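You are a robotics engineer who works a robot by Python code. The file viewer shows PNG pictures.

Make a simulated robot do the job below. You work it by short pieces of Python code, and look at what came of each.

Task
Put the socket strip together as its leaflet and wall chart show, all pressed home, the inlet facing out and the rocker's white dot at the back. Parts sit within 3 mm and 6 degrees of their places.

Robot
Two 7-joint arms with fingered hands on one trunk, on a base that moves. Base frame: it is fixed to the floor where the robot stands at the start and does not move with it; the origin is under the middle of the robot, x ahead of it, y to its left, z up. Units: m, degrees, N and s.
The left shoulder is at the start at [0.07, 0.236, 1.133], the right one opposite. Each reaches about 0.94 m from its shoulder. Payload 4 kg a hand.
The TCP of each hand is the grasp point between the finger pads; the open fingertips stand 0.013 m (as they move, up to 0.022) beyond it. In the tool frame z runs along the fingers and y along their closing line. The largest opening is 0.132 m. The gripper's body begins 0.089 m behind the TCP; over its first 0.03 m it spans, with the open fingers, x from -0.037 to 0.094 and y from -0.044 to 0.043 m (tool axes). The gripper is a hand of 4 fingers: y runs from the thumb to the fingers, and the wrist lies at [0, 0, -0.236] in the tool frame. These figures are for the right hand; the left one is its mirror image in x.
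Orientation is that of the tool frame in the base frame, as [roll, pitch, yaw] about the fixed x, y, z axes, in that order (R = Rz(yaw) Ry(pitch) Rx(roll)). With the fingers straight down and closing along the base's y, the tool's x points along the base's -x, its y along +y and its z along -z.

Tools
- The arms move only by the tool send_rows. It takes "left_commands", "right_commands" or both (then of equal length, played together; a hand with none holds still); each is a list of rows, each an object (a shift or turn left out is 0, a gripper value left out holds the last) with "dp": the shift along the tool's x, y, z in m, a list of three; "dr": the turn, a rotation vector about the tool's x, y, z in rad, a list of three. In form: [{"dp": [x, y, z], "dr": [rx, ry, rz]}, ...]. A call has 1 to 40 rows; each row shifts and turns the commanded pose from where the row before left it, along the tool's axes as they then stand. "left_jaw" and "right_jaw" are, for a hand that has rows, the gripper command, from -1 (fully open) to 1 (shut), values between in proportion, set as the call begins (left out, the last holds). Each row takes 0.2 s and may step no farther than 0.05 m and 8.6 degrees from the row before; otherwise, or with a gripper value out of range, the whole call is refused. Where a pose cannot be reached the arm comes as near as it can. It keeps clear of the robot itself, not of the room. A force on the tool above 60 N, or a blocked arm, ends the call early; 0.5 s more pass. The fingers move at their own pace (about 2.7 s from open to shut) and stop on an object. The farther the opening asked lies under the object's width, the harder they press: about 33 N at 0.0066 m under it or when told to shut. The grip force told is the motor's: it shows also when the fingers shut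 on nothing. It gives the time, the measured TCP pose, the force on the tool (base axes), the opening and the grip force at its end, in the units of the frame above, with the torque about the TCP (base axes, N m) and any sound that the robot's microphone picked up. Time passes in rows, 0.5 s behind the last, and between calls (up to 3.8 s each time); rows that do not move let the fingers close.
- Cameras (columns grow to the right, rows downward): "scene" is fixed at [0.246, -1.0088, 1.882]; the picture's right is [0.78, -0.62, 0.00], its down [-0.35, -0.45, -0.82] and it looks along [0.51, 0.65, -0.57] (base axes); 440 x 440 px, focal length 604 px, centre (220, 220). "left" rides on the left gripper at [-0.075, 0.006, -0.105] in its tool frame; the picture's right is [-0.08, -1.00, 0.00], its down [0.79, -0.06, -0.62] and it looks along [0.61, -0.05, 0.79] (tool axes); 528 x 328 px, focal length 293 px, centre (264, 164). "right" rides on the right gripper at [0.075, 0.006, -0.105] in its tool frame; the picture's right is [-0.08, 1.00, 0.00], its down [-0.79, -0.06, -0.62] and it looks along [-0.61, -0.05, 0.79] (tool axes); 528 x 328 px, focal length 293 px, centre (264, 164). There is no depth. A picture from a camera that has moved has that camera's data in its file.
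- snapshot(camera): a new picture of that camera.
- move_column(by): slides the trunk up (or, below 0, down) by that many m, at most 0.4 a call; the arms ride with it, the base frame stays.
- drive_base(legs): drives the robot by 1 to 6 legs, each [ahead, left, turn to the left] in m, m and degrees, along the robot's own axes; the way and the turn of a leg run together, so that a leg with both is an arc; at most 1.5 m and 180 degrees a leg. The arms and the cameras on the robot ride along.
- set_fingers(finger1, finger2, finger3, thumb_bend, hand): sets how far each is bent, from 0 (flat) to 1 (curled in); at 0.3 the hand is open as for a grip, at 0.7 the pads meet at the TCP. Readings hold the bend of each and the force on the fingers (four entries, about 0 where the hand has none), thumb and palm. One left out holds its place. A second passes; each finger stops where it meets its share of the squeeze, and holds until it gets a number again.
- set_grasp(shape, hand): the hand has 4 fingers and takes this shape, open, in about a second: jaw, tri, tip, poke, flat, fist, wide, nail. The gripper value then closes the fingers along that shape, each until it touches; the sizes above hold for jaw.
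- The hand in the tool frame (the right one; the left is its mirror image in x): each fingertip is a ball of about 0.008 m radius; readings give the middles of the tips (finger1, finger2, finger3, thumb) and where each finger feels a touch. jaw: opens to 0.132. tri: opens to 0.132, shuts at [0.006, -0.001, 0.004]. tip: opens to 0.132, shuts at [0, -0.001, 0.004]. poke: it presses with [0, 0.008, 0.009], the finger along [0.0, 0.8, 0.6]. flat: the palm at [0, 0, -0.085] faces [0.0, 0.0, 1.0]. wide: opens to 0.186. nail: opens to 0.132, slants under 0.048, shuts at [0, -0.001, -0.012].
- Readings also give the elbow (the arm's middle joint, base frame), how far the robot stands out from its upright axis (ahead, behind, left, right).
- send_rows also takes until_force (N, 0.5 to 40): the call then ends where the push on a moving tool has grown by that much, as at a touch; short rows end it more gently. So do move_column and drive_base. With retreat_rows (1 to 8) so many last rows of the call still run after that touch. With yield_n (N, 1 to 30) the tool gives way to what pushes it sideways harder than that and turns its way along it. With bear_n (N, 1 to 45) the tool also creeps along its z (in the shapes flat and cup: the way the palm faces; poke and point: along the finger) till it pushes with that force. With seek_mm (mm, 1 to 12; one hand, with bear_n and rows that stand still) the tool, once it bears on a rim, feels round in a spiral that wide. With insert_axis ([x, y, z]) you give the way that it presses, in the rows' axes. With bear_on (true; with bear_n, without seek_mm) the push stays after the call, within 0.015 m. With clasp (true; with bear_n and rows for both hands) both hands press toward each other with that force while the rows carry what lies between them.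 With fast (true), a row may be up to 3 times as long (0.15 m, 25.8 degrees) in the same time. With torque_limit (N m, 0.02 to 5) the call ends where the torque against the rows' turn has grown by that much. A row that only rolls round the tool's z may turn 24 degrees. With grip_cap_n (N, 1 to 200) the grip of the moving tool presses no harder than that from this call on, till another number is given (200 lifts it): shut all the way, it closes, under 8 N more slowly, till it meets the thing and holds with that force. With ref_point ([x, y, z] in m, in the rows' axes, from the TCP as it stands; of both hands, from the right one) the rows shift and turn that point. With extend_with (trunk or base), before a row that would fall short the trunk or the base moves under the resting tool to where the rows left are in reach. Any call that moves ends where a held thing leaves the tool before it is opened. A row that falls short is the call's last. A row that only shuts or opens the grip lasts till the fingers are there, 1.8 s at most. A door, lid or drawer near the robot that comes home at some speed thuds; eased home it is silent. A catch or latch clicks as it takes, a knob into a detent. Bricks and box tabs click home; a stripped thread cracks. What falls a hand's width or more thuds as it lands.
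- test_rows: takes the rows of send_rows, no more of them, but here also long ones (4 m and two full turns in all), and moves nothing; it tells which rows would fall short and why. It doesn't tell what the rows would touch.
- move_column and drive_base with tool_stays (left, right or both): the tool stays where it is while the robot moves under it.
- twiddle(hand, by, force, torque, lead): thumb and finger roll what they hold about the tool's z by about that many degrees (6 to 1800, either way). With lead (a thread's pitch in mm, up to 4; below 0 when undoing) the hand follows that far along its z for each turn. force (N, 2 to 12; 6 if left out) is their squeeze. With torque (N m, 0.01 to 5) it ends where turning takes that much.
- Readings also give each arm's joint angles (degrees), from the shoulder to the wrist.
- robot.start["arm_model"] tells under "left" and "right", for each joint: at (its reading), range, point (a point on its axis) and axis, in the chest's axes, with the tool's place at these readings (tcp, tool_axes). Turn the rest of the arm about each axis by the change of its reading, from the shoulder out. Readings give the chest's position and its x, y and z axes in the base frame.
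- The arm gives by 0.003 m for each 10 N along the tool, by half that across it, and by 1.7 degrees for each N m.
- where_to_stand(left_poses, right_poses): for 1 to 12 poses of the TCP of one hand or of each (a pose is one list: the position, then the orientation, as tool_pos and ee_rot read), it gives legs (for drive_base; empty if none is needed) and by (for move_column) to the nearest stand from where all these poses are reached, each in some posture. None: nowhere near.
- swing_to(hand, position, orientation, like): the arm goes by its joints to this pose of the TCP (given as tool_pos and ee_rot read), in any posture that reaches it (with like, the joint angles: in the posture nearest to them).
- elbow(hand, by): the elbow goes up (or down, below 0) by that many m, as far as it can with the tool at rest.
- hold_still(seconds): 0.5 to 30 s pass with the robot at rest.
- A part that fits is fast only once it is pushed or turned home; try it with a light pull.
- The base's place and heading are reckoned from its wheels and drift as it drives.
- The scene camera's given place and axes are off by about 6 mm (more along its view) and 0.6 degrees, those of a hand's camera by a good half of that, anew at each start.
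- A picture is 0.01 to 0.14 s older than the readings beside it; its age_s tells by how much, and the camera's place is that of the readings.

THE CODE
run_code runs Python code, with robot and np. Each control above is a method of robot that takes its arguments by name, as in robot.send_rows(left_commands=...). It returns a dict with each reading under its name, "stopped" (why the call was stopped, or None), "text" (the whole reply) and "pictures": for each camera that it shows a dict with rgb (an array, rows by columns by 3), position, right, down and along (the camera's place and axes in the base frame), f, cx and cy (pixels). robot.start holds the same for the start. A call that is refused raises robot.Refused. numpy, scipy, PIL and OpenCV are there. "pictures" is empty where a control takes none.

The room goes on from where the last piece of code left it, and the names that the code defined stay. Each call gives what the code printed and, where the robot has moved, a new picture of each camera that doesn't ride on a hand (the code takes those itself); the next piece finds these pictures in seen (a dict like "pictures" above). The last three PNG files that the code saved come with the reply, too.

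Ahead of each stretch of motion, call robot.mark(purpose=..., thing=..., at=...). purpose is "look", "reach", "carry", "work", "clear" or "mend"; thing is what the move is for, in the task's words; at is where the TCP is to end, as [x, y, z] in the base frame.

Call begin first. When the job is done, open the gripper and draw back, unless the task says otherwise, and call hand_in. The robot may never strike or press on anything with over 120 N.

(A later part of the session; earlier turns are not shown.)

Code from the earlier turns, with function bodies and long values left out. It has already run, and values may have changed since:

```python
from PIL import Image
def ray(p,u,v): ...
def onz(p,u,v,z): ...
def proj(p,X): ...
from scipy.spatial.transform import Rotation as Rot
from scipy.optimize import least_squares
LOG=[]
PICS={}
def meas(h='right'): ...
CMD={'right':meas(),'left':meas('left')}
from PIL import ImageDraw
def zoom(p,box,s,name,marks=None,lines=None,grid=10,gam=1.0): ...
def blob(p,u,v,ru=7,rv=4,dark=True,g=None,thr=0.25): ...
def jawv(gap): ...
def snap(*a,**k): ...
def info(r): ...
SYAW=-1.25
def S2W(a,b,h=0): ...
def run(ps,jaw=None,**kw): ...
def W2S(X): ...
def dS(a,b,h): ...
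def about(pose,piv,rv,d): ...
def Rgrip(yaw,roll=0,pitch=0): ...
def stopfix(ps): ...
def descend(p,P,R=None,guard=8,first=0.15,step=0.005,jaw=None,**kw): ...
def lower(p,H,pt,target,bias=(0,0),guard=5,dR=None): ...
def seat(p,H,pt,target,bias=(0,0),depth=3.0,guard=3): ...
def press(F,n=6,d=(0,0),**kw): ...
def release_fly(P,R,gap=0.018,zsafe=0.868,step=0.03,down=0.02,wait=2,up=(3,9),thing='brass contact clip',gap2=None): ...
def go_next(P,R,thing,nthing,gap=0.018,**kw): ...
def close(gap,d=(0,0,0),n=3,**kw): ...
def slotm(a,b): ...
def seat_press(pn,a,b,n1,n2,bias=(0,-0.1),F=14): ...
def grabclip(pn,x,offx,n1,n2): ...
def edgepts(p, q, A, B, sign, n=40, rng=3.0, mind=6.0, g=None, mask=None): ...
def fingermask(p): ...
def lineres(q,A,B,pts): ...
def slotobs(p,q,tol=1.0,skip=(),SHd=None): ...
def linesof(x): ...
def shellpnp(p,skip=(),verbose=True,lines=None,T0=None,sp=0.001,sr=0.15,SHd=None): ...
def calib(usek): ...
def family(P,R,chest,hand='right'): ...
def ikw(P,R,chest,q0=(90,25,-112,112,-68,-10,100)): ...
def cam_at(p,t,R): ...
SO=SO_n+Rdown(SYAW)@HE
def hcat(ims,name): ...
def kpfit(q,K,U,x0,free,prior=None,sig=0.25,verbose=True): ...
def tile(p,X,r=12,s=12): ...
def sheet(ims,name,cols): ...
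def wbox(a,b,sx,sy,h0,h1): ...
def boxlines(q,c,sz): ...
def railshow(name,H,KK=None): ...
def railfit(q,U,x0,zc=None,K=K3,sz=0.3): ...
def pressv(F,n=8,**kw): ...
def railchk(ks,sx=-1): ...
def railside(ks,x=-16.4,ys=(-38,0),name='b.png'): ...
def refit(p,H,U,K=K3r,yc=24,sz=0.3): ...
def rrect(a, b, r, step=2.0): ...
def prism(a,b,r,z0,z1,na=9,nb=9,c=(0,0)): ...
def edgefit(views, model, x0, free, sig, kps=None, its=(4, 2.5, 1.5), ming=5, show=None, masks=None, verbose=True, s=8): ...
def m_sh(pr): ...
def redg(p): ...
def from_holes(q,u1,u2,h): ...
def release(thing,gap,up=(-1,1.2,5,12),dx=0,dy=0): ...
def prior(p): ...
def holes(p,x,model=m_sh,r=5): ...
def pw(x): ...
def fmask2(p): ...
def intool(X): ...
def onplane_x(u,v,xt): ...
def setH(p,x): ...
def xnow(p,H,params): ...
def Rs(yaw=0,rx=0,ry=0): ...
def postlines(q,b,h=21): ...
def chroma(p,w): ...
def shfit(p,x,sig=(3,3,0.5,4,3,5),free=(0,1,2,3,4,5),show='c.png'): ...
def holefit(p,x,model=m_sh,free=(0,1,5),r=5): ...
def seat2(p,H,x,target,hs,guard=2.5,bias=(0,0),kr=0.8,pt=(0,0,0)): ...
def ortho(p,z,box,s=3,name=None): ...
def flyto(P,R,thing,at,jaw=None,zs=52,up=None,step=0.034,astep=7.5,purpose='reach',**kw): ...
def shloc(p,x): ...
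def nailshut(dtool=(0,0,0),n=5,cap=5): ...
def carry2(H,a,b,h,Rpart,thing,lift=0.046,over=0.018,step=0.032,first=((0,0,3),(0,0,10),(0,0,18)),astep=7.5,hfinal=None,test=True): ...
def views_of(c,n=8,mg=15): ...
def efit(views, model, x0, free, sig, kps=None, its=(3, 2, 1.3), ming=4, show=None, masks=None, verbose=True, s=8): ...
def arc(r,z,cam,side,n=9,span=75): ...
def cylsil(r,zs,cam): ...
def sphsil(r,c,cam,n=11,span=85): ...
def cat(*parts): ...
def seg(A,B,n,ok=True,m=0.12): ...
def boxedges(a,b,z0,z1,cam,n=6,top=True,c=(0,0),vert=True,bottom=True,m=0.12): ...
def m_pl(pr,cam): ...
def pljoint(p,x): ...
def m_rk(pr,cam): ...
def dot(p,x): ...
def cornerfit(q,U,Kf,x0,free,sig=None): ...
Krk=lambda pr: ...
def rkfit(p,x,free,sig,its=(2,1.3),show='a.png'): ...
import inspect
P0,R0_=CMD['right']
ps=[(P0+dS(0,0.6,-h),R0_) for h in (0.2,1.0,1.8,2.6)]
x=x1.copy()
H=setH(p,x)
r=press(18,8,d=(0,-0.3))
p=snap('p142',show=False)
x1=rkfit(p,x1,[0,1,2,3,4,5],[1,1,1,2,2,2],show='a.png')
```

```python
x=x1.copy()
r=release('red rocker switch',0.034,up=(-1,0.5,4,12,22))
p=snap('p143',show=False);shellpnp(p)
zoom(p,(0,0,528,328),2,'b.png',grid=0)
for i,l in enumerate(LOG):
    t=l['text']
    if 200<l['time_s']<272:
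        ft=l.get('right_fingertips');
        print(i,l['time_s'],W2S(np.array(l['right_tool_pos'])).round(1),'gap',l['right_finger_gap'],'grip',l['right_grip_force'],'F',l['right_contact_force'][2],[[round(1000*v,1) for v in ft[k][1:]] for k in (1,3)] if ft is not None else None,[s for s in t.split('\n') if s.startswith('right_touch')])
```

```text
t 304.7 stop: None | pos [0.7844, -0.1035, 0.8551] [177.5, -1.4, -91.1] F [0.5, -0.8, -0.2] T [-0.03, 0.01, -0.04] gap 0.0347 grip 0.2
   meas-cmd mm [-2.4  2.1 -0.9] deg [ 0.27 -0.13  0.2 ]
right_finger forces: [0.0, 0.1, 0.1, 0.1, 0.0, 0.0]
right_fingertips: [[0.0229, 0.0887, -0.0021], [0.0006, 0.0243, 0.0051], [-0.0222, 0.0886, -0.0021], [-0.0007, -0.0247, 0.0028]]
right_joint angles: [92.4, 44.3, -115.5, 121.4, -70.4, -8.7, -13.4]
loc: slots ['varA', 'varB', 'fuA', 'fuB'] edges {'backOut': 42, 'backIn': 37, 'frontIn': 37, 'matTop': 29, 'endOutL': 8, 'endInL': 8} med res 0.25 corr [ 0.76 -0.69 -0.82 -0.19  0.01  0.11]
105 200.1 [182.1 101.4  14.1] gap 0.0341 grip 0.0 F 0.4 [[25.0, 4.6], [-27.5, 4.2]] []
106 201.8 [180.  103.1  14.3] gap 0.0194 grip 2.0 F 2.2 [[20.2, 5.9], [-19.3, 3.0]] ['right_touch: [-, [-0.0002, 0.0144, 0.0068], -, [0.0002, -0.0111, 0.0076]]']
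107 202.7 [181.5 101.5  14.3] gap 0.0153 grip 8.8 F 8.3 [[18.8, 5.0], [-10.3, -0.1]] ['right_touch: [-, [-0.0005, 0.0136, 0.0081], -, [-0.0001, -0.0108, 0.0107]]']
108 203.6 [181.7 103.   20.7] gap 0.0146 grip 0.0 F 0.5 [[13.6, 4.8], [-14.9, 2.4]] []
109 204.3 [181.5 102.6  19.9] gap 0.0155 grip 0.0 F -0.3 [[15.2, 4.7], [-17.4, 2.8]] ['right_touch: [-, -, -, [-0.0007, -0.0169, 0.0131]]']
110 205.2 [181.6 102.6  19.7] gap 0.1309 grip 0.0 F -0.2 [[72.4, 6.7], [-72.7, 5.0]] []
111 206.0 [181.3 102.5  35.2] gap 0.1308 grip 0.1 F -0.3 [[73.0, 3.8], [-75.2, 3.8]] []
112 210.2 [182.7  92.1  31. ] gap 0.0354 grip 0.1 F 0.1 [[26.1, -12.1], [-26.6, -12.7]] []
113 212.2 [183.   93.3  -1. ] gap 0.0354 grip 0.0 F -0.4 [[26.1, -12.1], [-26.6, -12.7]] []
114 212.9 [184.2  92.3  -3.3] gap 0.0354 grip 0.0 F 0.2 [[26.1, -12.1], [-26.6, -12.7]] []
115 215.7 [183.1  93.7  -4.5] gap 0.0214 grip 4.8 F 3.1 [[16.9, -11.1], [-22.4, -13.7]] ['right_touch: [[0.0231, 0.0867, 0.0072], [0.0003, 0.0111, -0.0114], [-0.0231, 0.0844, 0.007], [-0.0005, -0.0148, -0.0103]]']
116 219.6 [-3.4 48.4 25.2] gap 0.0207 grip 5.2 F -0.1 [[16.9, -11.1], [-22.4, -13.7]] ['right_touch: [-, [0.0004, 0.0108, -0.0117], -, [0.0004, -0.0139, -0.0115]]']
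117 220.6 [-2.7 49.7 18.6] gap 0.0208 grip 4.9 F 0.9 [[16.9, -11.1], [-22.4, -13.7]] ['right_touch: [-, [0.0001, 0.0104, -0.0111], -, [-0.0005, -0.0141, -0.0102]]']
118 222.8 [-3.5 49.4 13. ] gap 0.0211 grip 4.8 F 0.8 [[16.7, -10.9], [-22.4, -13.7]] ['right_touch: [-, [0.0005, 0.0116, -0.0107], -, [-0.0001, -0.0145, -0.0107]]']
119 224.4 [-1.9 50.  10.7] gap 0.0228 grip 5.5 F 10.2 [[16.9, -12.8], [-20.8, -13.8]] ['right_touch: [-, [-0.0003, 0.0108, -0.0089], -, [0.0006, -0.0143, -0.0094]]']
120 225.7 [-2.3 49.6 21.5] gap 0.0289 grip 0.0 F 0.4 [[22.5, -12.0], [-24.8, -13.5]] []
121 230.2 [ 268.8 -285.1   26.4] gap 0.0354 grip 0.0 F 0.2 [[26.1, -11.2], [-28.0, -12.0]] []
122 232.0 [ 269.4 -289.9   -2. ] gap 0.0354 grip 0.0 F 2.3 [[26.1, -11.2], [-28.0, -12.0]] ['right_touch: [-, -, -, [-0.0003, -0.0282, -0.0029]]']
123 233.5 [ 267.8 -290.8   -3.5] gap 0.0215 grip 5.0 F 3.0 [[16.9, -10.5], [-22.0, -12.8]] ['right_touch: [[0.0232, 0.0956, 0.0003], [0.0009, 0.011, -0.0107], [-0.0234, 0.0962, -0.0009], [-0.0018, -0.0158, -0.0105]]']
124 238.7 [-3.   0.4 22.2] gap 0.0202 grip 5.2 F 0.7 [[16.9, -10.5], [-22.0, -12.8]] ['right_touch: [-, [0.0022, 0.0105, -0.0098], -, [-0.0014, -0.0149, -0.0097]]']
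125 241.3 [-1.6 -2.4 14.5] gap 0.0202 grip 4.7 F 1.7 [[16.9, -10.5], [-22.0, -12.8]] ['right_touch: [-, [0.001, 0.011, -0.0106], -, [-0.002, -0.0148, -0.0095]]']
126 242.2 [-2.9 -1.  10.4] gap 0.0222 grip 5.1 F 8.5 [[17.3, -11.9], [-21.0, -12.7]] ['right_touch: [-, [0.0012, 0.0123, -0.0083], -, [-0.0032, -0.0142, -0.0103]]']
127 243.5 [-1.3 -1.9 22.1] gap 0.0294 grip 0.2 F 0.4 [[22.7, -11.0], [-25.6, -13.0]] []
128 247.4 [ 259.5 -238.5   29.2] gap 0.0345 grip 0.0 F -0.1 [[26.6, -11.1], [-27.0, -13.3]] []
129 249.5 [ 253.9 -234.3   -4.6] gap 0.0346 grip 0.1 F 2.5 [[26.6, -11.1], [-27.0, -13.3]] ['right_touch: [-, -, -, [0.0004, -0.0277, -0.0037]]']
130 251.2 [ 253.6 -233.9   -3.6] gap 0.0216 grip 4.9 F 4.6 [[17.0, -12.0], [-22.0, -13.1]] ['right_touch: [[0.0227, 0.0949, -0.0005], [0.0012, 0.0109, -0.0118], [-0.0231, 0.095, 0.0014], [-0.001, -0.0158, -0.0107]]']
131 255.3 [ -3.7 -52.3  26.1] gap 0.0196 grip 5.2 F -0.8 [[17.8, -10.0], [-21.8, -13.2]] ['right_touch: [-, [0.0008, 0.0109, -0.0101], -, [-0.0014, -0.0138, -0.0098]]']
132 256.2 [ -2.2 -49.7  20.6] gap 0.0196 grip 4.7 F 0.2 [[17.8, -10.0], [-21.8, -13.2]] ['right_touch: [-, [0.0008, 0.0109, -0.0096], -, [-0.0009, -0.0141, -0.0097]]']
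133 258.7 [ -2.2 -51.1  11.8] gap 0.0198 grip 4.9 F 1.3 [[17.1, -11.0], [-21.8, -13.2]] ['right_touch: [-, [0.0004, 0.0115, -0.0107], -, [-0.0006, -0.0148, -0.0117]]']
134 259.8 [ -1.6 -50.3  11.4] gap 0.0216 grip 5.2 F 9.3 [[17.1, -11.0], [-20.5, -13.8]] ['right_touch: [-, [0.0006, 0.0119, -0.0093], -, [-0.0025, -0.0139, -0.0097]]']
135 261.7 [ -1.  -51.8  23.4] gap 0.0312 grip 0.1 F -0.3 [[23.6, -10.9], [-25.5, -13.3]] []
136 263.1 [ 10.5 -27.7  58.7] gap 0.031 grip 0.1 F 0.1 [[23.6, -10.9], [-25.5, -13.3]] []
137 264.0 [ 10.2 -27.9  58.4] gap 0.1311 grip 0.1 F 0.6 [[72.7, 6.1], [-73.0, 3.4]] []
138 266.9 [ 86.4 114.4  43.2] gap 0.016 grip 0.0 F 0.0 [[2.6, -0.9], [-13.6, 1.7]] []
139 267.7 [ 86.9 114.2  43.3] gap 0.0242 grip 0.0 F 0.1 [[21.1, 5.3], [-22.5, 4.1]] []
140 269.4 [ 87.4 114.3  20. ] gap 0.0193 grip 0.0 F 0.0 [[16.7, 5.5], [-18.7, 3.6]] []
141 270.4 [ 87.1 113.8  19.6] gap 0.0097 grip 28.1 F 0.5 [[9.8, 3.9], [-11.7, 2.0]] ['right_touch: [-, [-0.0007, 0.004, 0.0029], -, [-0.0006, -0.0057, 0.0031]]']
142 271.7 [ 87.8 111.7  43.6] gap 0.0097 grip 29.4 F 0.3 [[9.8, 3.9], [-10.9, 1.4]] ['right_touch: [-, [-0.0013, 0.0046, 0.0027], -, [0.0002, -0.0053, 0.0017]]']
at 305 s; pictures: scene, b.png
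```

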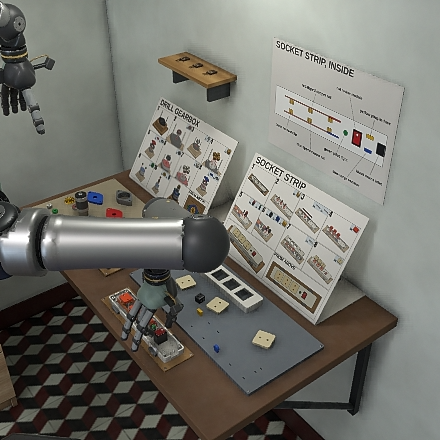

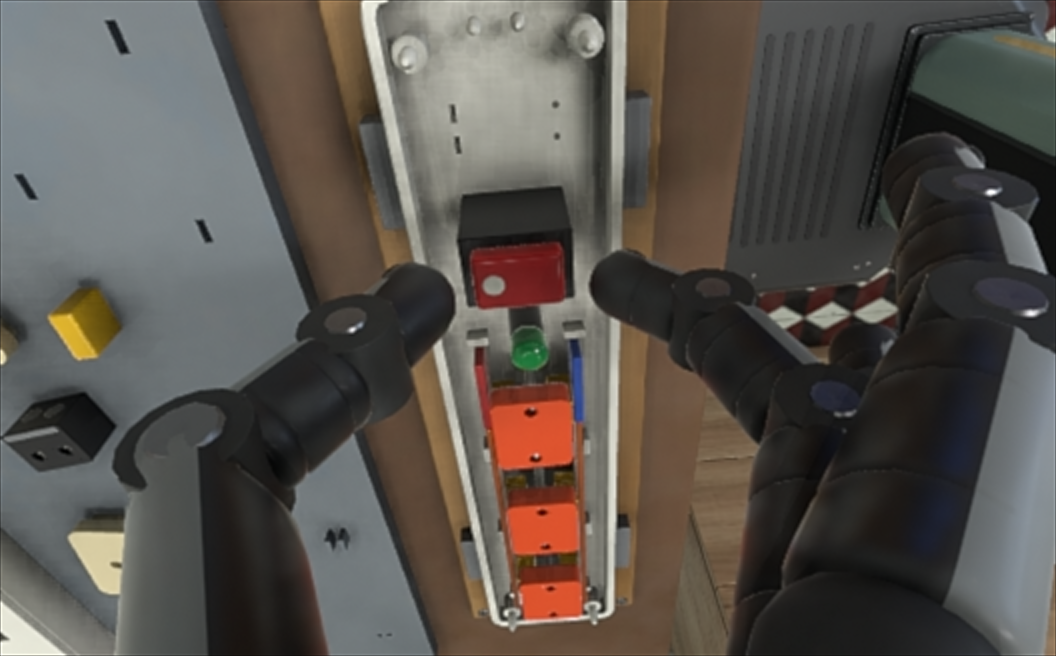

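```python
def viewsof(c,mx=12,mar=25):
    out=[]
    for k,pp in PICS.items():
        if 'tp' not in pp: continue
        q=pp['q'] if 'q' in pp else None
        if q is None: continue
        X=S2W(*c);dd=(X-q['position'])@q['along']
        if dd<=0: continue
        uv=proj(q,X)
        if mar<uv[0]<528-mar and mar<uv[1]<328-mar:
            fm=fingermask(pp)
            if not fm[int(uv[1]),int(uv[0])]: out.append((round(float(dd),3),k,uv.round().tolist()))
    return sorted(out)[:mx]
def sheet(c,keys,rad=22,size=330,name='a.png',gam=.6,ncol=4):
    ims=[]
    for k in keys:
        pp=PICS[k];q=pp['q'];X=S2W(*c);uv=proj(q,X);rp=rad/1000*293/((X-q['position'])@q['along'])*1.1
        im=zoom(pp,(uv[0]-rp,uv[1]-rp,uv[0]+rp,uv[1]+rp),size/(2*rp),None,gam=gam);ImageDraw.Draw(im).text((20,size-14),k,fill=(255,255,0));ims.append(im)
    nr=(len(ims)+ncol-1)//ncol;S=Image.new('RGB',(ncol*size,nr*size))
    for i,im in enumerate(ims): S.paste(im,((i%ncol)*size,(i//ncol)*size))
    S.save(name)
v=viewsof((160,-44,8),60);print(v)
```

```text
[(0.135, 'p62', [99.0, 106.0]), (0.146, 'p59', [109.0, 101.0])]
at 305 s; pictures: none, as the robot has not moved
```

```python
for k,pp in PICS.items():
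    if 'q' not in pp and 'tp' in pp:
        try: prior(pp)
        except Exception as e: print(k,e)
def viewsof(c,mx=60,mar=12):
    out=[]
    for k,pp in PICS.items():
        if 'q' not in pp or pp['rgb'].shape[0]!=328: continue
        q=pp['q'];X=S2W(*c);dd=(X-q['position'])@q['along']
        if dd<=0: continue
        uv=proj(q,X)
        if mar<uv[0]<528-mar and mar<uv[1]<328-mar:
            out.append((round(float(dd),3),k,int(uv[0]),int(uv[1]),int(fingermask(pp)[int(uv[1]),int(uv[0])])))
    return sorted(out)[:mx]
print(viewsof((160,-44,8)))
```

```text
[(0.127, 'p61', 86, 118, 1), (0.128, 'p60', 89, 119, 1), (0.135, 'p62', 99, 105, 0), (0.146, 'p59', 108, 101, 0), (0.152, 'p20', 439, 172, 1), (0.152, 'p39', 510, 169, 1), (0.153, 'p40', 512, 169, 1), (0.154, 'p19', 442, 173, 1), (0.156, 'p41', 506, 164, 1), (0.164, 'p38', 491, 157, 1), (0.167, 'p18', 425, 150, 1), (0.173, 'p5', 397, 236, 1), (0.175, 'p6', 391, 235, 1), (0.175, 'p7', 391, 236, 1), (0.176, 'p8', 392, 236, 1), (0.177, 'p32', 477, 226, 1), (0.177, 'p33', 476, 226, 1), (0.178, 'p31', 476, 225, 1), (0.186, 'p142', 20, 251, 1), (0.188, 'p84', 489, 197, 1), (0.188, 'p86', 489, 202, 1), (0.189, 'p87', 486, 200, 1), (0.19, 'p85', 488, 198, 1), (0.19, 'p90', 486, 197, 1), (0.191, 'p141', 25, 243, 1), (0.192, 'p83', 486, 196, 1), (0.192, 'p89', 483, 194, 1), (0.193, 'p140', 28, 242, 1), (0.194, 'p134', 27, 235, 1), (0.194, 'p136', 29, 238, 1), (0.194, 'p138', 30, 240, 1), (0.194, 'p139', 30, 244, 1), (0.194, 'p30', 457, 205, 1), (0.194, 'p4', 390, 199, 1), (0.195, 'p135', 30, 238, 1), (0.195, 'p137', 30, 238, 1), (0.196, 'p133', 29, 230, 1), (0.196, 'p88', 479, 192, 1), (0.2, 'p82', 474, 183, 1), (0.203, 'p143', 36, 228, 1), (0.216, 'p81', 316, 273, 1), (0.217, 'p80', 315, 272, 1), (0.227, 'p28', 286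, 302, 1), (0.227, 'p45', 221, 307, 1), (0.228, 'p24', 283, 296, 1), (0.229, 'p27', 284, 298, 1), (0.23, 'p25', 283, 297, 1), (0.23, 'p26', 284, 297, 1), (0.23, 'p57', 158, 313, 1), (0.231, 'p23', 285, 292, 1), (0.231, 'p44', 221, 302, 1), (0.233, 'p43', 223, 299, 1), (0.233, 'p79', 307, 253, 1), (0.234, 'p56', 159, 305, 1), (0.237, 'p29', 284, 286, 1), (0.244, 'p36', 227, 314, 1), (0.245, 'p12', 291, 304, 1), (0.245, 'p13', 291, 305, 1), (0.245, 'p14', 291, 305, 1), (0.245, 'p15', 291, 304, 1)]
at 305 s; pictures: none, as the robot has not moved
```

```python
sheet((160,-44,8),['p62','p59','p61','p143','p81','p79','p5','p18','p84','p39','p142','p4'],rad=24,size=380)
```

```text
at 305 s; pictures: a.png
```

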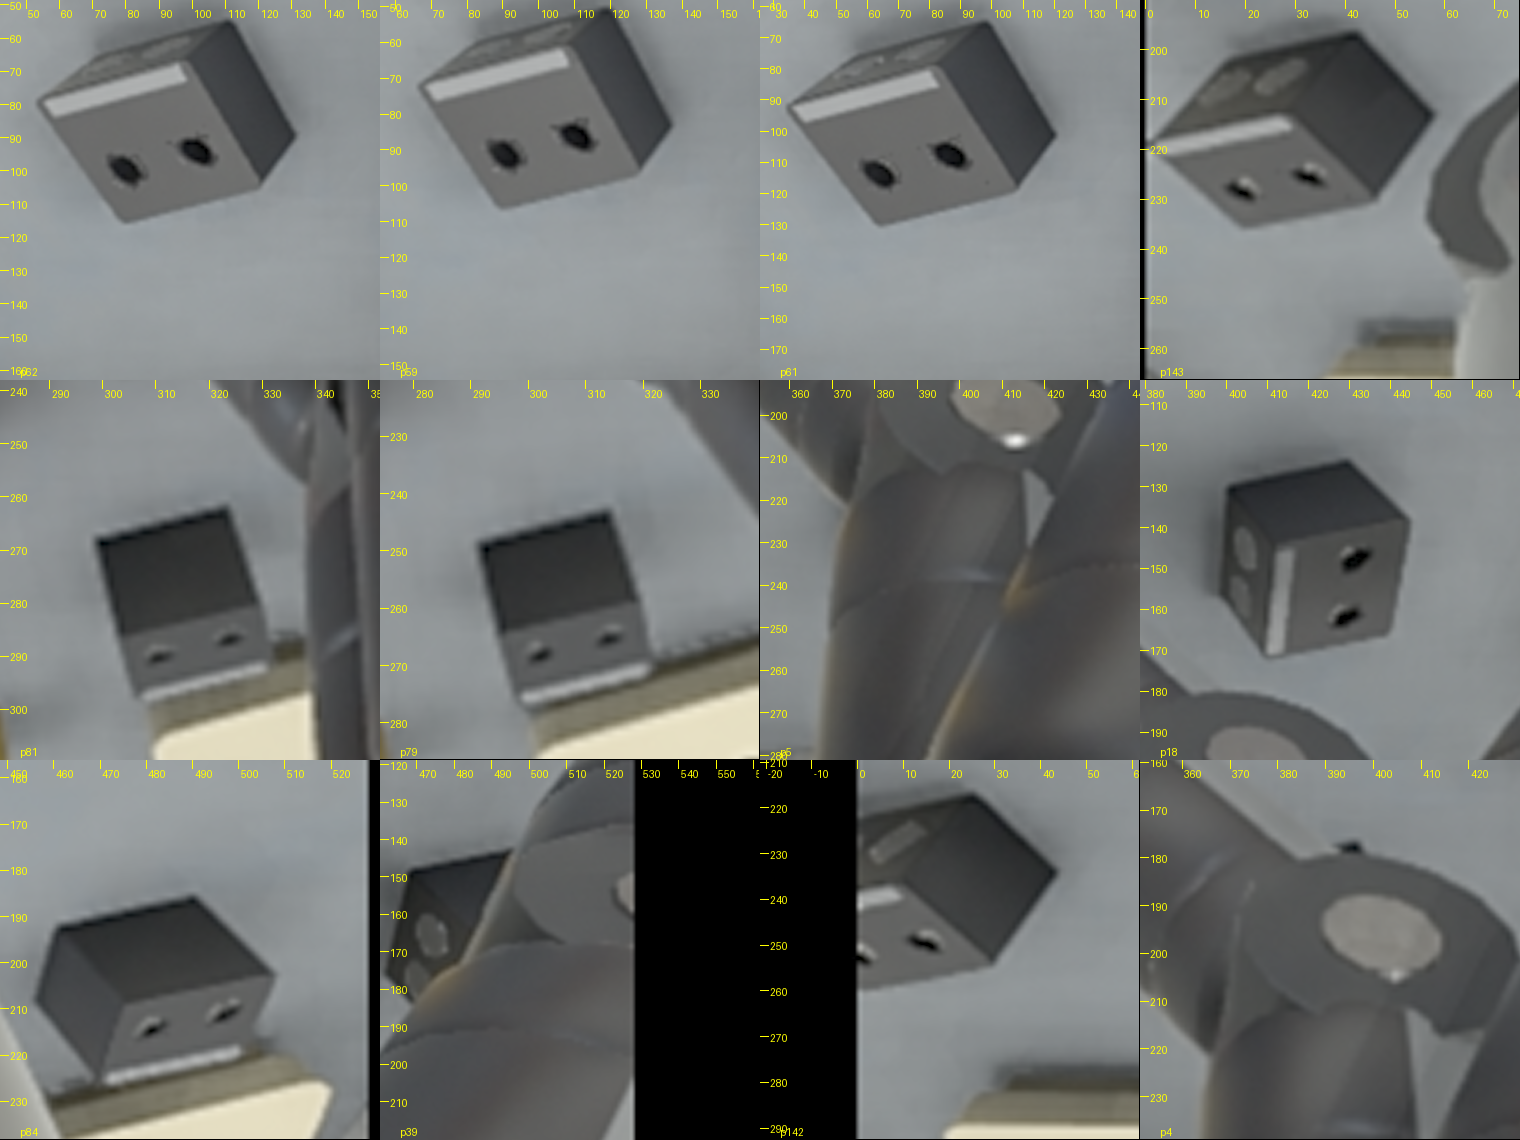

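```python
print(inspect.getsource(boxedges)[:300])
# pixel coords from the sheet -> image coords
def sheet2px(c,k,i,X,Y,rad=24,size=380,ncol=4):
    pp=PICS[k];q=pp['q'];P=S2W(*c);uv=proj(q,P);rp=rad/1000*293/((P-q['position'])@q['along'])*1.1;s=size/(2*rp)
    return np.array([uv[0]-rp+(X-(i%ncol)*size)/s,uv[1]-rp+(Y-(i//ncol)*size)/s])
c=(160,-44,8)
# corner code (sx,sy,top)
OBS={'p62':(0,[((1,-1,1),37,102),((-1,-1,1),188,60),((-1,1,1),262,186),((1,1,1),126,224),((-1,-1,0),231,20),((-1,1,0),297,135),('h+',125,170),('h-',196,152)]),
'p143':(3,[((-1,-1,1),1292,115),((-1,1,1),1377,201),((1,1,1),1247,228),((-1,-1,0),1357,31),((-1,1,0),1436,115),('h+',1242,188),('h-',1310,175)]),
'p18':(7,[((-1,-1,1),1276,544),((-1,1,1),1411,519),((1,1,1),1391,634),((1,-1,1),1265,658),((-1,-1,0),1225,486),((-1,1,0),1350,459),('h+',1345,616),('h-',1355,558)]),
'p79':(5,[((-1,1,0),477,542),((1,1,0),611,509),((1,-1,1),654,671),((-1,-1,1),520,704),('h-',538,653),('h+',609,637)]),
'p84':(8,[((-1,1,0),55,926),((1,1,0),195,895),((1,1,1),276,974),((-1,1,1),127,1005),((-1,-1,1),100,1085),((-1,-1,0),34,1000),('h-',151,1028),('h+',225,1013)])}
keys=list(OBS)
def Kin(code,pr):
    a,b,h,hd,hy=pr
    if isinstance(code,str): return np.array([hd*(1 if code[1]=='+' else -1),hy,h])
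    return np.array([code[0]*a/2,code[1]*b/2,code[2]*h])
def f(z):
    r=[]
    for j,k in enumerate(keys):
        d=z[8+3*j:11+3*j];r.append(d/1.0)
        P_,R_=pw([z[0]+d[0],z[1]+d[1],-0.3+d[2],0,0,z[2]])
        for code,X,Y in OBS[k][1]:
            r.append((proj(PICS[k]['q'],P_+R_@Kin(code,z[3:8])/1000)-sheet2px(c,k,OBS[k][0],X,Y))/0.35)
    return np.concatenate(r)
s=least_squares(f,np.r_[160,-48,10,20,18,15.4,5,2,np.zeros(3*len(keys))],loss='soft_l1');print(s.x[:8].round(2),s.x[8:].reshape(-1,3).round(1),np.abs(s.fun).mean()*.35)
INL=s.x[:8].copy()
```

```text
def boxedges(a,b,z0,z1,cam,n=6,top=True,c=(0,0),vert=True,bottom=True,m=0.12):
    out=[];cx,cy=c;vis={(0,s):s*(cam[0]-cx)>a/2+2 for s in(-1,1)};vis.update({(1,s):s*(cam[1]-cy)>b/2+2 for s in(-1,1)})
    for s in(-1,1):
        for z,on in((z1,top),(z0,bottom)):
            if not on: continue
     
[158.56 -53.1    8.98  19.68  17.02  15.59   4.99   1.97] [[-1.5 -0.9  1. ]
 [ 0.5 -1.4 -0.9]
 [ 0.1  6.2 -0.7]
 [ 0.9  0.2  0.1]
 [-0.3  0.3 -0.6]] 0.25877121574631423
at 305 s; pictures: none, as the robot has not moved
```

```python
v=[a for a in viewsof((0,-165,5),80,mar=8) if 'T' in PICS[a[1]]];print(v)
```

```text
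[(0.115, 'p142', 251, 19, 0), (0.118, 'p138', 251, 18, 0), (0.119, 'p136', 249, 15, 0), (0.12, 'p134', 249, 12, 0), (0.12, 'p135', 249, 15, 0), (0.12, 'p137', 250, 16, 0), (0.12, 'p141', 250, 16, 0), (0.122, 'p133', 249, 8, 0), (0.122, 'p140', 251, 18, 0), (0.124, 'p139', 249, 19, 0), (0.132, 'p143', 248, 13, 0), (0.135, 'p27', 10, 140, 0), (0.136, 'p25', 11, 138, 0), (0.136, 'p26', 12, 138, 0), (0.137, 'p23', 16, 132, 0), (0.143, 'p29', 25, 128, 0), (0.15, 'p13', 38, 179, 0), (0.151, 'p14', 40, 179, 0), (0.151, 'p15', 40, 179, 0), (0.152, 'p12', 40, 178, 0), (0.155, 'p21', 44, 116, 0), (0.156, 'p11', 46, 171, 0), (0.156, 'p22', 44, 115, 0), (0.158, 'p17', 47, 159, 0), (0.159, 'p10', 51, 158, 0), (0.161, 'p16', 57, 156, 0), (0.171, 'p9', 62, 142, 0), (0.212, 'p3', 100, 84, 0), (0.212, 'p3b', 100, 83, 0), (0.241, 'p131', 430, 284, 1), (0.242, 'p132', 430, 286, 1), (0.258, 'p86', 257, 319, 0), (0.259, 'p89', 257, 315, 0), (0.26, 'p87', 256, 316, 0), (0.261, 'p85', 257, 314, 0), (0.262, 'p130', 416, 255, 1), (0.263, 'p84', 257, 309, 0), (0.265, 'p83', 258, 309, 0), (0.266, 'p88', 256, 308, 0), (0.267, 'p105', 509, 303, 0), (0.272, 'p82', 257, 298, 0), (0.442, 'p0', 291, 84, 0)]
at 305 s; pictures: none, as the robot has not moved
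```

```python
sheet((0,-166,5),['p142','p139','p143','p13','p21','p9'],rad=28,size=540,gam=1.3,ncol=3)
```

```text
at 305 s; pictures: a.png
```

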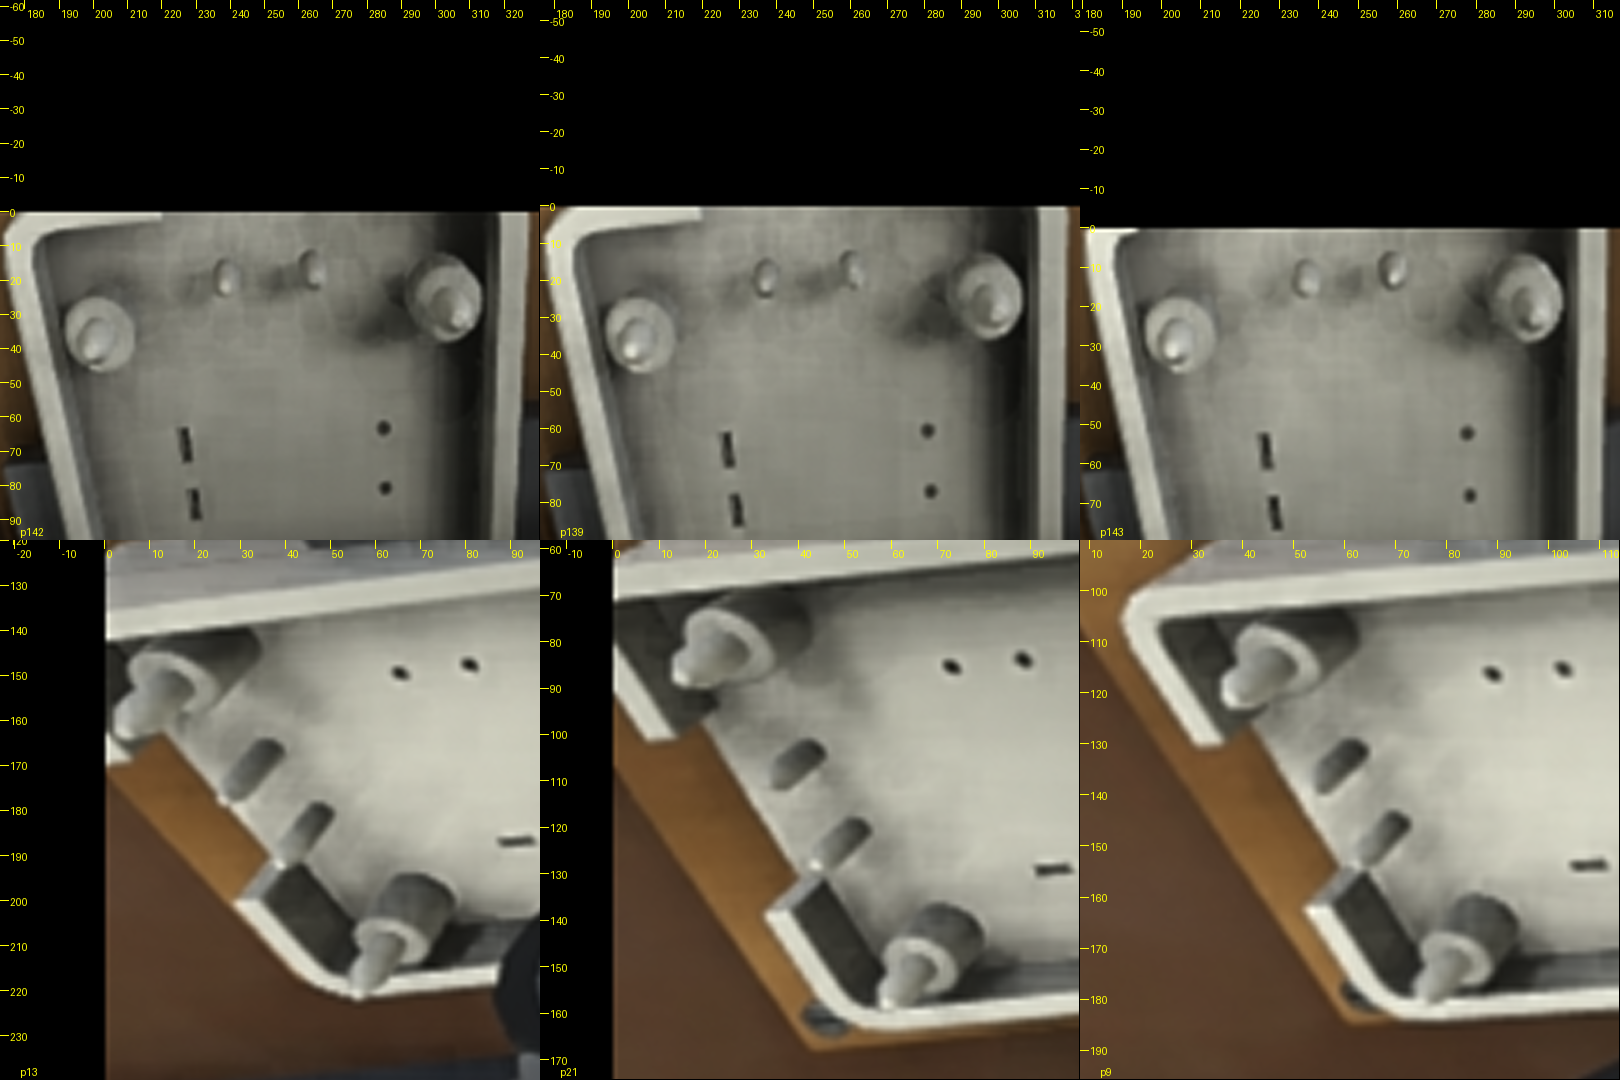

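```python
c=(0,-166,5);idx={'p142':0,'p139':1,'p143':2,'p13':3,'p21':4,'p9':5}
def tri(obs):
    U=[(PICS[k]['q'],sheet2px(c,k,idx[k],X,Y,28,540,3)) for k,X,Y in obs]
    s=least_squares(lambda z:np.concatenate([proj(q,S2W(*z))-u for q,u in U]),[0,-165,5]);return s.x.round(2),np.abs(s.fun).max().round(1)
print('pin+ tip',tri([('p142',226,290),('p139',765,290),('p13',277,865),('p21',816,866),('p9',1358,867)]))
print('pin- tip',tri([('p142',314,284),('p139',854,283),('p13',226,799),('p21',776,783),('p9',1321,786)]))
print('pin+ base',tri([('p142',226,269),('p139',765,270),('p13',321,814),('p21',857,830),('p9',1397,824)]))
print('pin- base',tri([('p142',311,262),('p139',851,262),('p13',270,752),('p21',811,752),('p9',1354,751)]))
print('boss+ tip',tri([('p142',93,353),('p139',633,352),('p13',360,991),('p21',885,1000),('p9',1428,997)]))
print('boss- tip',tri([('p142',461,321),('p139',998,317),('p13',122,732),('p21',679,680),('p9',1229,699)]))
print('boss+ shoulder',tri([('p142',99,337),('p139',640,338),('p13',392,935),('p21',922,963),('p9',1460,958)]))
print('boss- shoulder',tri([('p142',450,303),('p139',988,301),('p13',172,680),('p21',731,643),('p9',1280,657)]))
print('notch+ in top',tri([('p142',161,219),('p139',701,220),('p13',254,897),('p21',783,908),('p9',1325,905)]))
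for k,X,Y in [('p21',765,912),('p21',647,741),('p21',673,738),('p9',1304,908),('p9',1197,745),('p9',1222,743)]:
    print(k,W2S(onz(PICS[k]['q'],*sheet2px(c,k,idx[k],X,Y,28,540,3),SO[2]+0.0078)).round(1))
p=PICS['p143'];t,R=p['T']
for nm,(u,v),xs in [('finger DIP',(356,144),0.009),('thumb IP',(172.5,160),0.011),('finger PIP',(417,199),0.011),('thumb MP',(90,215),0.013)]:
    o,d=ray(p['q'],u,v);o=R.T@(o-t);d=R.T@d;print(nm,((o+d*(xs-o[0])/d[0])*1000).round(1))
print(p['tips'])
```

```text
pin+ tip (array([   4.88, -165.22,    9.58]), np.float64(0.7))
pin- tip (array([  -5.05, -164.89,    8.76]), np.float64(1.3))
pin+ base (array([   5.28, -165.78,    0.24]), np.float64(0.3))
pin- base (array([  -4.85, -165.72,    0.31]), np.float64(0.2))
boss+ tip (array([  19.74, -161.28,   15.81]), np.float64(1.2))
boss- tip (array([ -20.2 , -161.36,   16.33]), np.float64(0.7))
boss+ shoulder (array([  20.01, -161.25,    7.81]), np.float64(1.1))
boss- shoulder (array([ -20.31, -161.47,    7.75]), np.float64(0.9))
notch+ in top (array([  10.78, -172.62,    8.44]), np.float64(1.1))
p21 [  11.  -175.8    7.8]
p21 [ -11.  -176.2    7.8]
p21 [ -11.  -173.3    7.8]
p9 [  11.2 -175.9    7.8]
p9 [ -11.2 -175.8    7.8]
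p9 [ -11.2 -173.     7.8]
finger DIP [  9.   38.7 -10.8]
thumb IP [ 11.  -32.8 -16.5]
finger PIP [ 11.   48.3 -44.1]
thumb MP [ 13.  -50.7 -45.3]
[[0.0229, 0.0887, -0.0021], [0.0006, 0.0243, 0.0051], [-0.0222, 0.0886, -0.0021], [-0.0007, -0.0247, 0.0028]]
at 305 s; pictures: none, as the robot has not moved
```

```python
def eul(R): return Rot.from_matrix(R).as_euler('xyz',degrees=True).round(1)
print(eul(Rgrip(SYAW+90,2)),eul(CMD['right'][1]))
xi=np.array([158.56,-53.1,-0.3,0,0,9.0,19.8,17.0,15.7])
P_,R_=pw(xi);G=P_+R_@np.array([0,-3.7,16.2])/1000
Rg=Rgrip(SYAW+99,2)
r=flyto(G+dS(1.5,0,22),Rg,'black inlet',G,jaw=jawv(0.030),zs=52)
p=prior(snap('p144',show=False))
def m_in(pr,cam):
    a,b,h=pr[:3];return cat(*boxedges(a,b,0,h,cam,n=7))+([(5,2,h),(-5,2,h)],)
x=efit([p],m_in,xi,[0,1,5],[3,3,5],its=(5,3,1.5),show='a.png')
zoom(p,(0,0,528,328),2,'b.png',grid=0)
```

```text
[178.    0.  -91.2] [177.4  -1.7 -91.3]
t 306.7 stop: None | pos [0.9428, -0.0496, 0.8486] [178.4, 0.3, -82.1] F [-0.8, -0.7, 0.2] T [-0.02, -0.02, 0.01] gap 0.0294 grip 0.1
   meas-cmd mm [-4.2  0.8 -0.1] deg [ 0.35 -0.36  0.15]
right_finger forces: [0.1, 0.0, 0.0, 0.0, 0.0, 0.0]
right_fingertips: [[0.0227, 0.1032, -0.0121], [-0.0002, 0.0231, 0.0051], [-0.0235, 0.1031, -0.0115], [0.0001, -0.0252, 0.0046]]
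right_joint angles: [92.0, 25.9, -114.5, 85.7, -67.3, 4.9, -37.3]
efit [158.37, -54.55, -0.3, 0.0, 0.0, 8.52, 19.8, 17.0, 15.7] n [49] med px 0.39
at 307 s; pictures: scene, a.png, b.png
```

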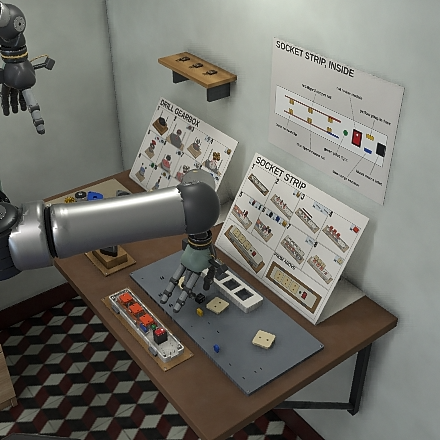

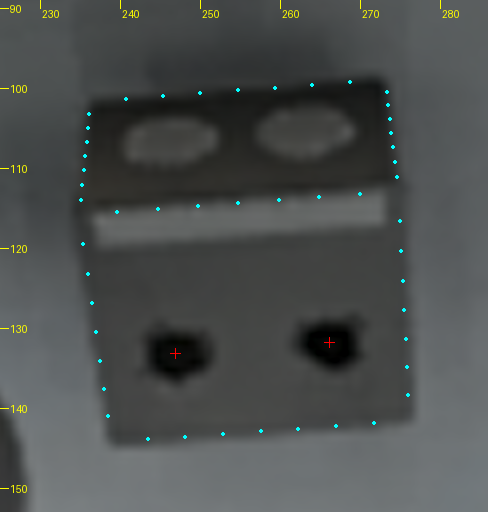

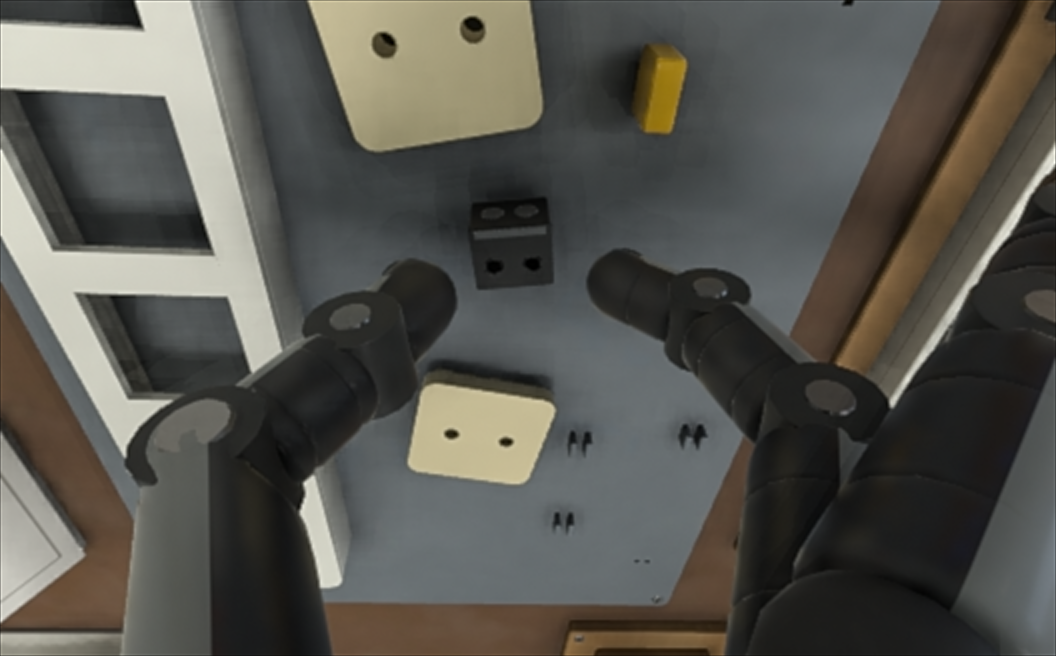

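```python
def m_in(pr,cam):
    a,b,h,s0,s1=pr[:5];E=boxedges(a,b,0,h,cam,n=7)
    E=[e for e in E if not(abs(e[1][0][0])>.9 and e[0][0][2]==h and e[0][0][1]<0)]
    E+=[seg((-8,s0,h),(8,s0,h),7),seg((-8,s1,h),(8,s1,h),7)]
    return cat(*E)+([(5,2,h),(-5,2,h)],)
def inholes(p,x):
    P_,R_=pw(x);return [(i,blob(p,*proj(p['q'],P_+R_@np.array([s*5,2,x[8]])/1000),7,6,thr=0.4)) for i,s in enumerate((1,-1))]
x=np.r_[x[:6],20,17,16,-8.2,-5.9]
x=efit([p],m_in,x,[0,1,5,6,7,8,9,10],[3,3,5,.5,.5,.5,.5,.5],kps=[inholes(p,x)],its=(2,1.3),show='a.png')
P_,R_=pw(x);G=P_+R_@np.array([0,-3.7,16.2])/1000
r=descend(p,G,Rgrip(SYAW+90+x[5],2),guard=5)
p=prior(snap('p145',show=False))
x2=efit([p],m_in,x,[0,1,5],[3,3,5],its=(5,3),show=None)
x2=efit([p],m_in,x2,[0,1,2,5],[3,3,1,5],kps=[inholes(p,x2)],its=(2,1.3),show='b.png')
Hh=setH(p,x2);print('part in tool',(Hh[0]*1000).round(1),eul(Hh[1]))
```

```text
efit [158.32, -54.45, -0.3, 0.0, 0.0, 9.0, 20.4, 17.37, 15.85, -8.71, -6.43] n [56] med px 0.14
t 308.4 stop: None | pos [0.9455, -0.0506, 0.8246] [178.1, -0.1, -82.6] F [-0.7, 0.3, 2.0] T [0.01, -0.05, 0.0] gap 0.0295 grip 0.0
   meas-cmd mm [-3.5  1.7 -1.8] deg [ 0.26 -0.44 -0.18]
right_finger forces: [0.0, 0.0, 0.0, 0.0, 1.7, 0.0]
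right_fingertips: [[0.0227, 0.1032, -0.0121], [-0.0002, 0.0231, 0.0051], [-0.0235, 0.1031, -0.0115], [-0.0003, -0.0242, 0.0038]]
right_touch: [-, -, -, [-0.0009, -0.0269, 0.015]]
right_joint angles: [89.6, 24.6, -115.4, 82.7, -65.8, 4.2, -38.2]
efit [158.4, -54.58, -0.3, 0.0, 0.0, 9.38, 20.4, 17.37, 15.85, -8.71, -6.43] n [50] med px 0.15
efit [158.34, -54.41, -0.56, 0.0, 0.0, 9.42, 20.4, 17.37, 15.85, -8.71, -6.43] n [49] med px 0.12
part in tool [-3.  -0.7 15.6] [-180.     2.   -90.8]
at 308 s; pictures: scene, a.png, b.png
```

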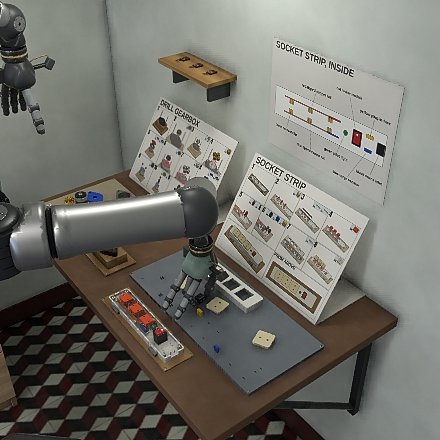

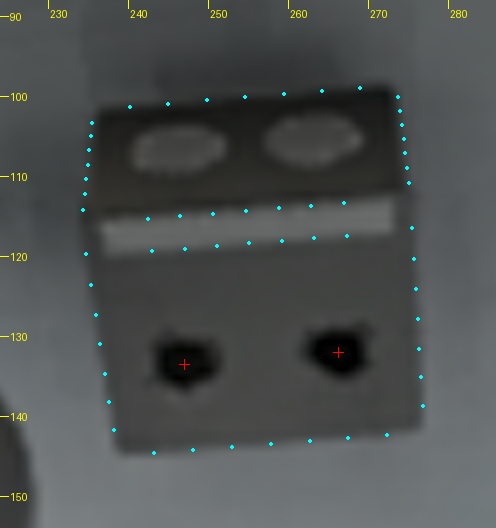

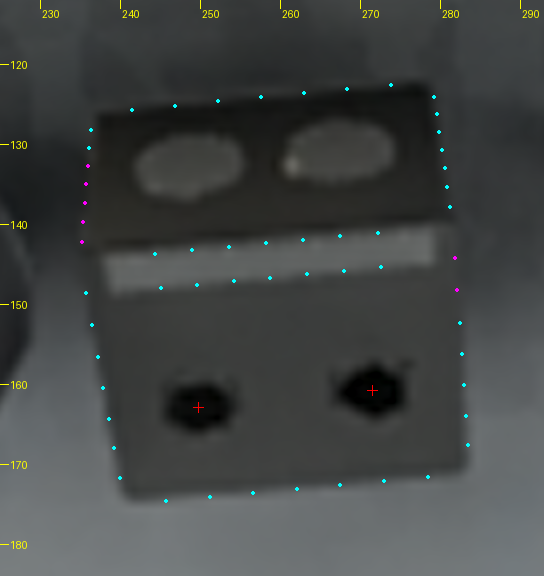

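```python
x=x2.copy();x[2]=-0.3
r=close(0.0135,d=(0.3,-0.5,1.2),n=4,grip_cap_n=20)
p=prior(snap('p146',show=False))
x2=efit([p],m_in,x,[0,1,5],[3,3,5],its=(5,3),show=None)
x2=efit([p],m_in,x2,[0,1,2,3,4,5],[3,3,1,2,2,5],kps=[inholes(p,x2)],its=(2,1.3),show='b.png')
H=setH(p,x2);print('part in tool',(H[0]*1000).round(1),eul(H[1]))
```

```text
t 309.6 stop: None | pos [0.9452, -0.0509, 0.8272] [178.0, 0.0, -82.7] F [0.2, -0.6, 0.3] T [-0.03, -0.03, -0.02] gap 0.0187 grip 20.2
   meas-cmd mm [-4.1  1.9 -0.4] deg [ 0.35 -0.33 -0.28]
right_mean force: [0.19, -0.08, 0.11]
right_finger forces: [0.0, 16.8, 0.0, 0.0, 16.8, 0.1]
right_fingertips: [[0.0226, 0.0956, -0.0057], [-0.0006, 0.0151, 0.0043], [-0.023, 0.0957, -0.0053], [-0.0008, -0.0176, 0.0036]]
right_touch: [-, [0.0001, 0.0101, 0.0041], -, [-0.0012, -0.0116, 0.0023]]
right_joint angles: [89.7, 24.6, -115.3, 82.7, -66.0, 4.3, -38.2]
[0.08, 0.66, 0.09, 0.64]
efit [158.74, -53.41, -0.3, 0.0, 0.0, 9.48, 20.4, 17.37, 15.85, -8.71, -6.43] n [48] med px 0.23
efit [158.94, -53.8, 0.43, 0.23, -0.96, 8.84, 20.4, 17.37, 15.85, -8.71, -6.43] n [43] med px 0.19
part in tool [-4.  -0.6 16.1] [-179.8    3.   -90.2]
at 310 s; pictures: scene, b.png
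```

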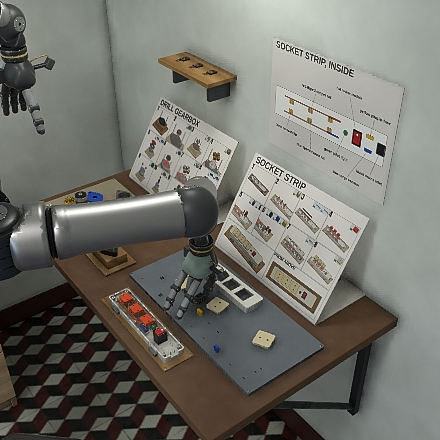

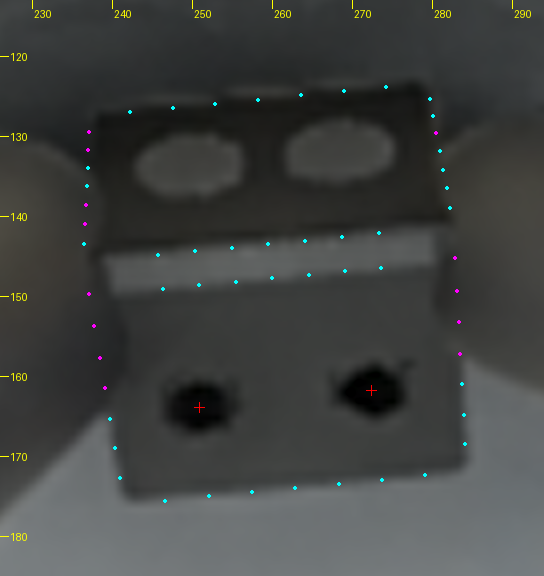

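```python
x=x2.copy()
r=carry2(H,2.0,-168.0,15.5,Rs(0),'black inlet',lift=0.036,over=0.018,hfinal=4)
p=snap('p147',show=False);prior(p)
zoom(p,(0,0,528,328),2,'b.png',grid=0)
zoom(p,(180,70,340,220),6,'a.png',gam=.8)
```

```text
t 312.8 stop: None | pos [0.7819, -0.1622, 0.8398] [176.8, -0.2, -91.4] F [0.2, -0.2, 0.5] T [0.01, -0.02, -0.01] gap 0.0186 grip 19.8
   meas-cmd mm [-4.2 -0.1 -2.7] deg [0.03 0.19 0.09]
right_finger forces: [0.1, 17.5, 0.0, 0.1, 17.6, 0.0]
right_fingertips: [[0.0229, 0.0796, 0.0033], [-0.0006, 0.0151, 0.0043], [-0.0219, 0.0782, 0.0035], [-0.0008, -0.0176, 0.0036]]
right_touch: [-, [0.0, 0.01, 0.004], -, [-0.0004, -0.0107, 0.0031]]
right_joint angles: [92.7, 54.0, -118.6, 119.9, -67.5, -8.7, -24.9]
at 313 s; pictures: scene, b.png, a.png
```

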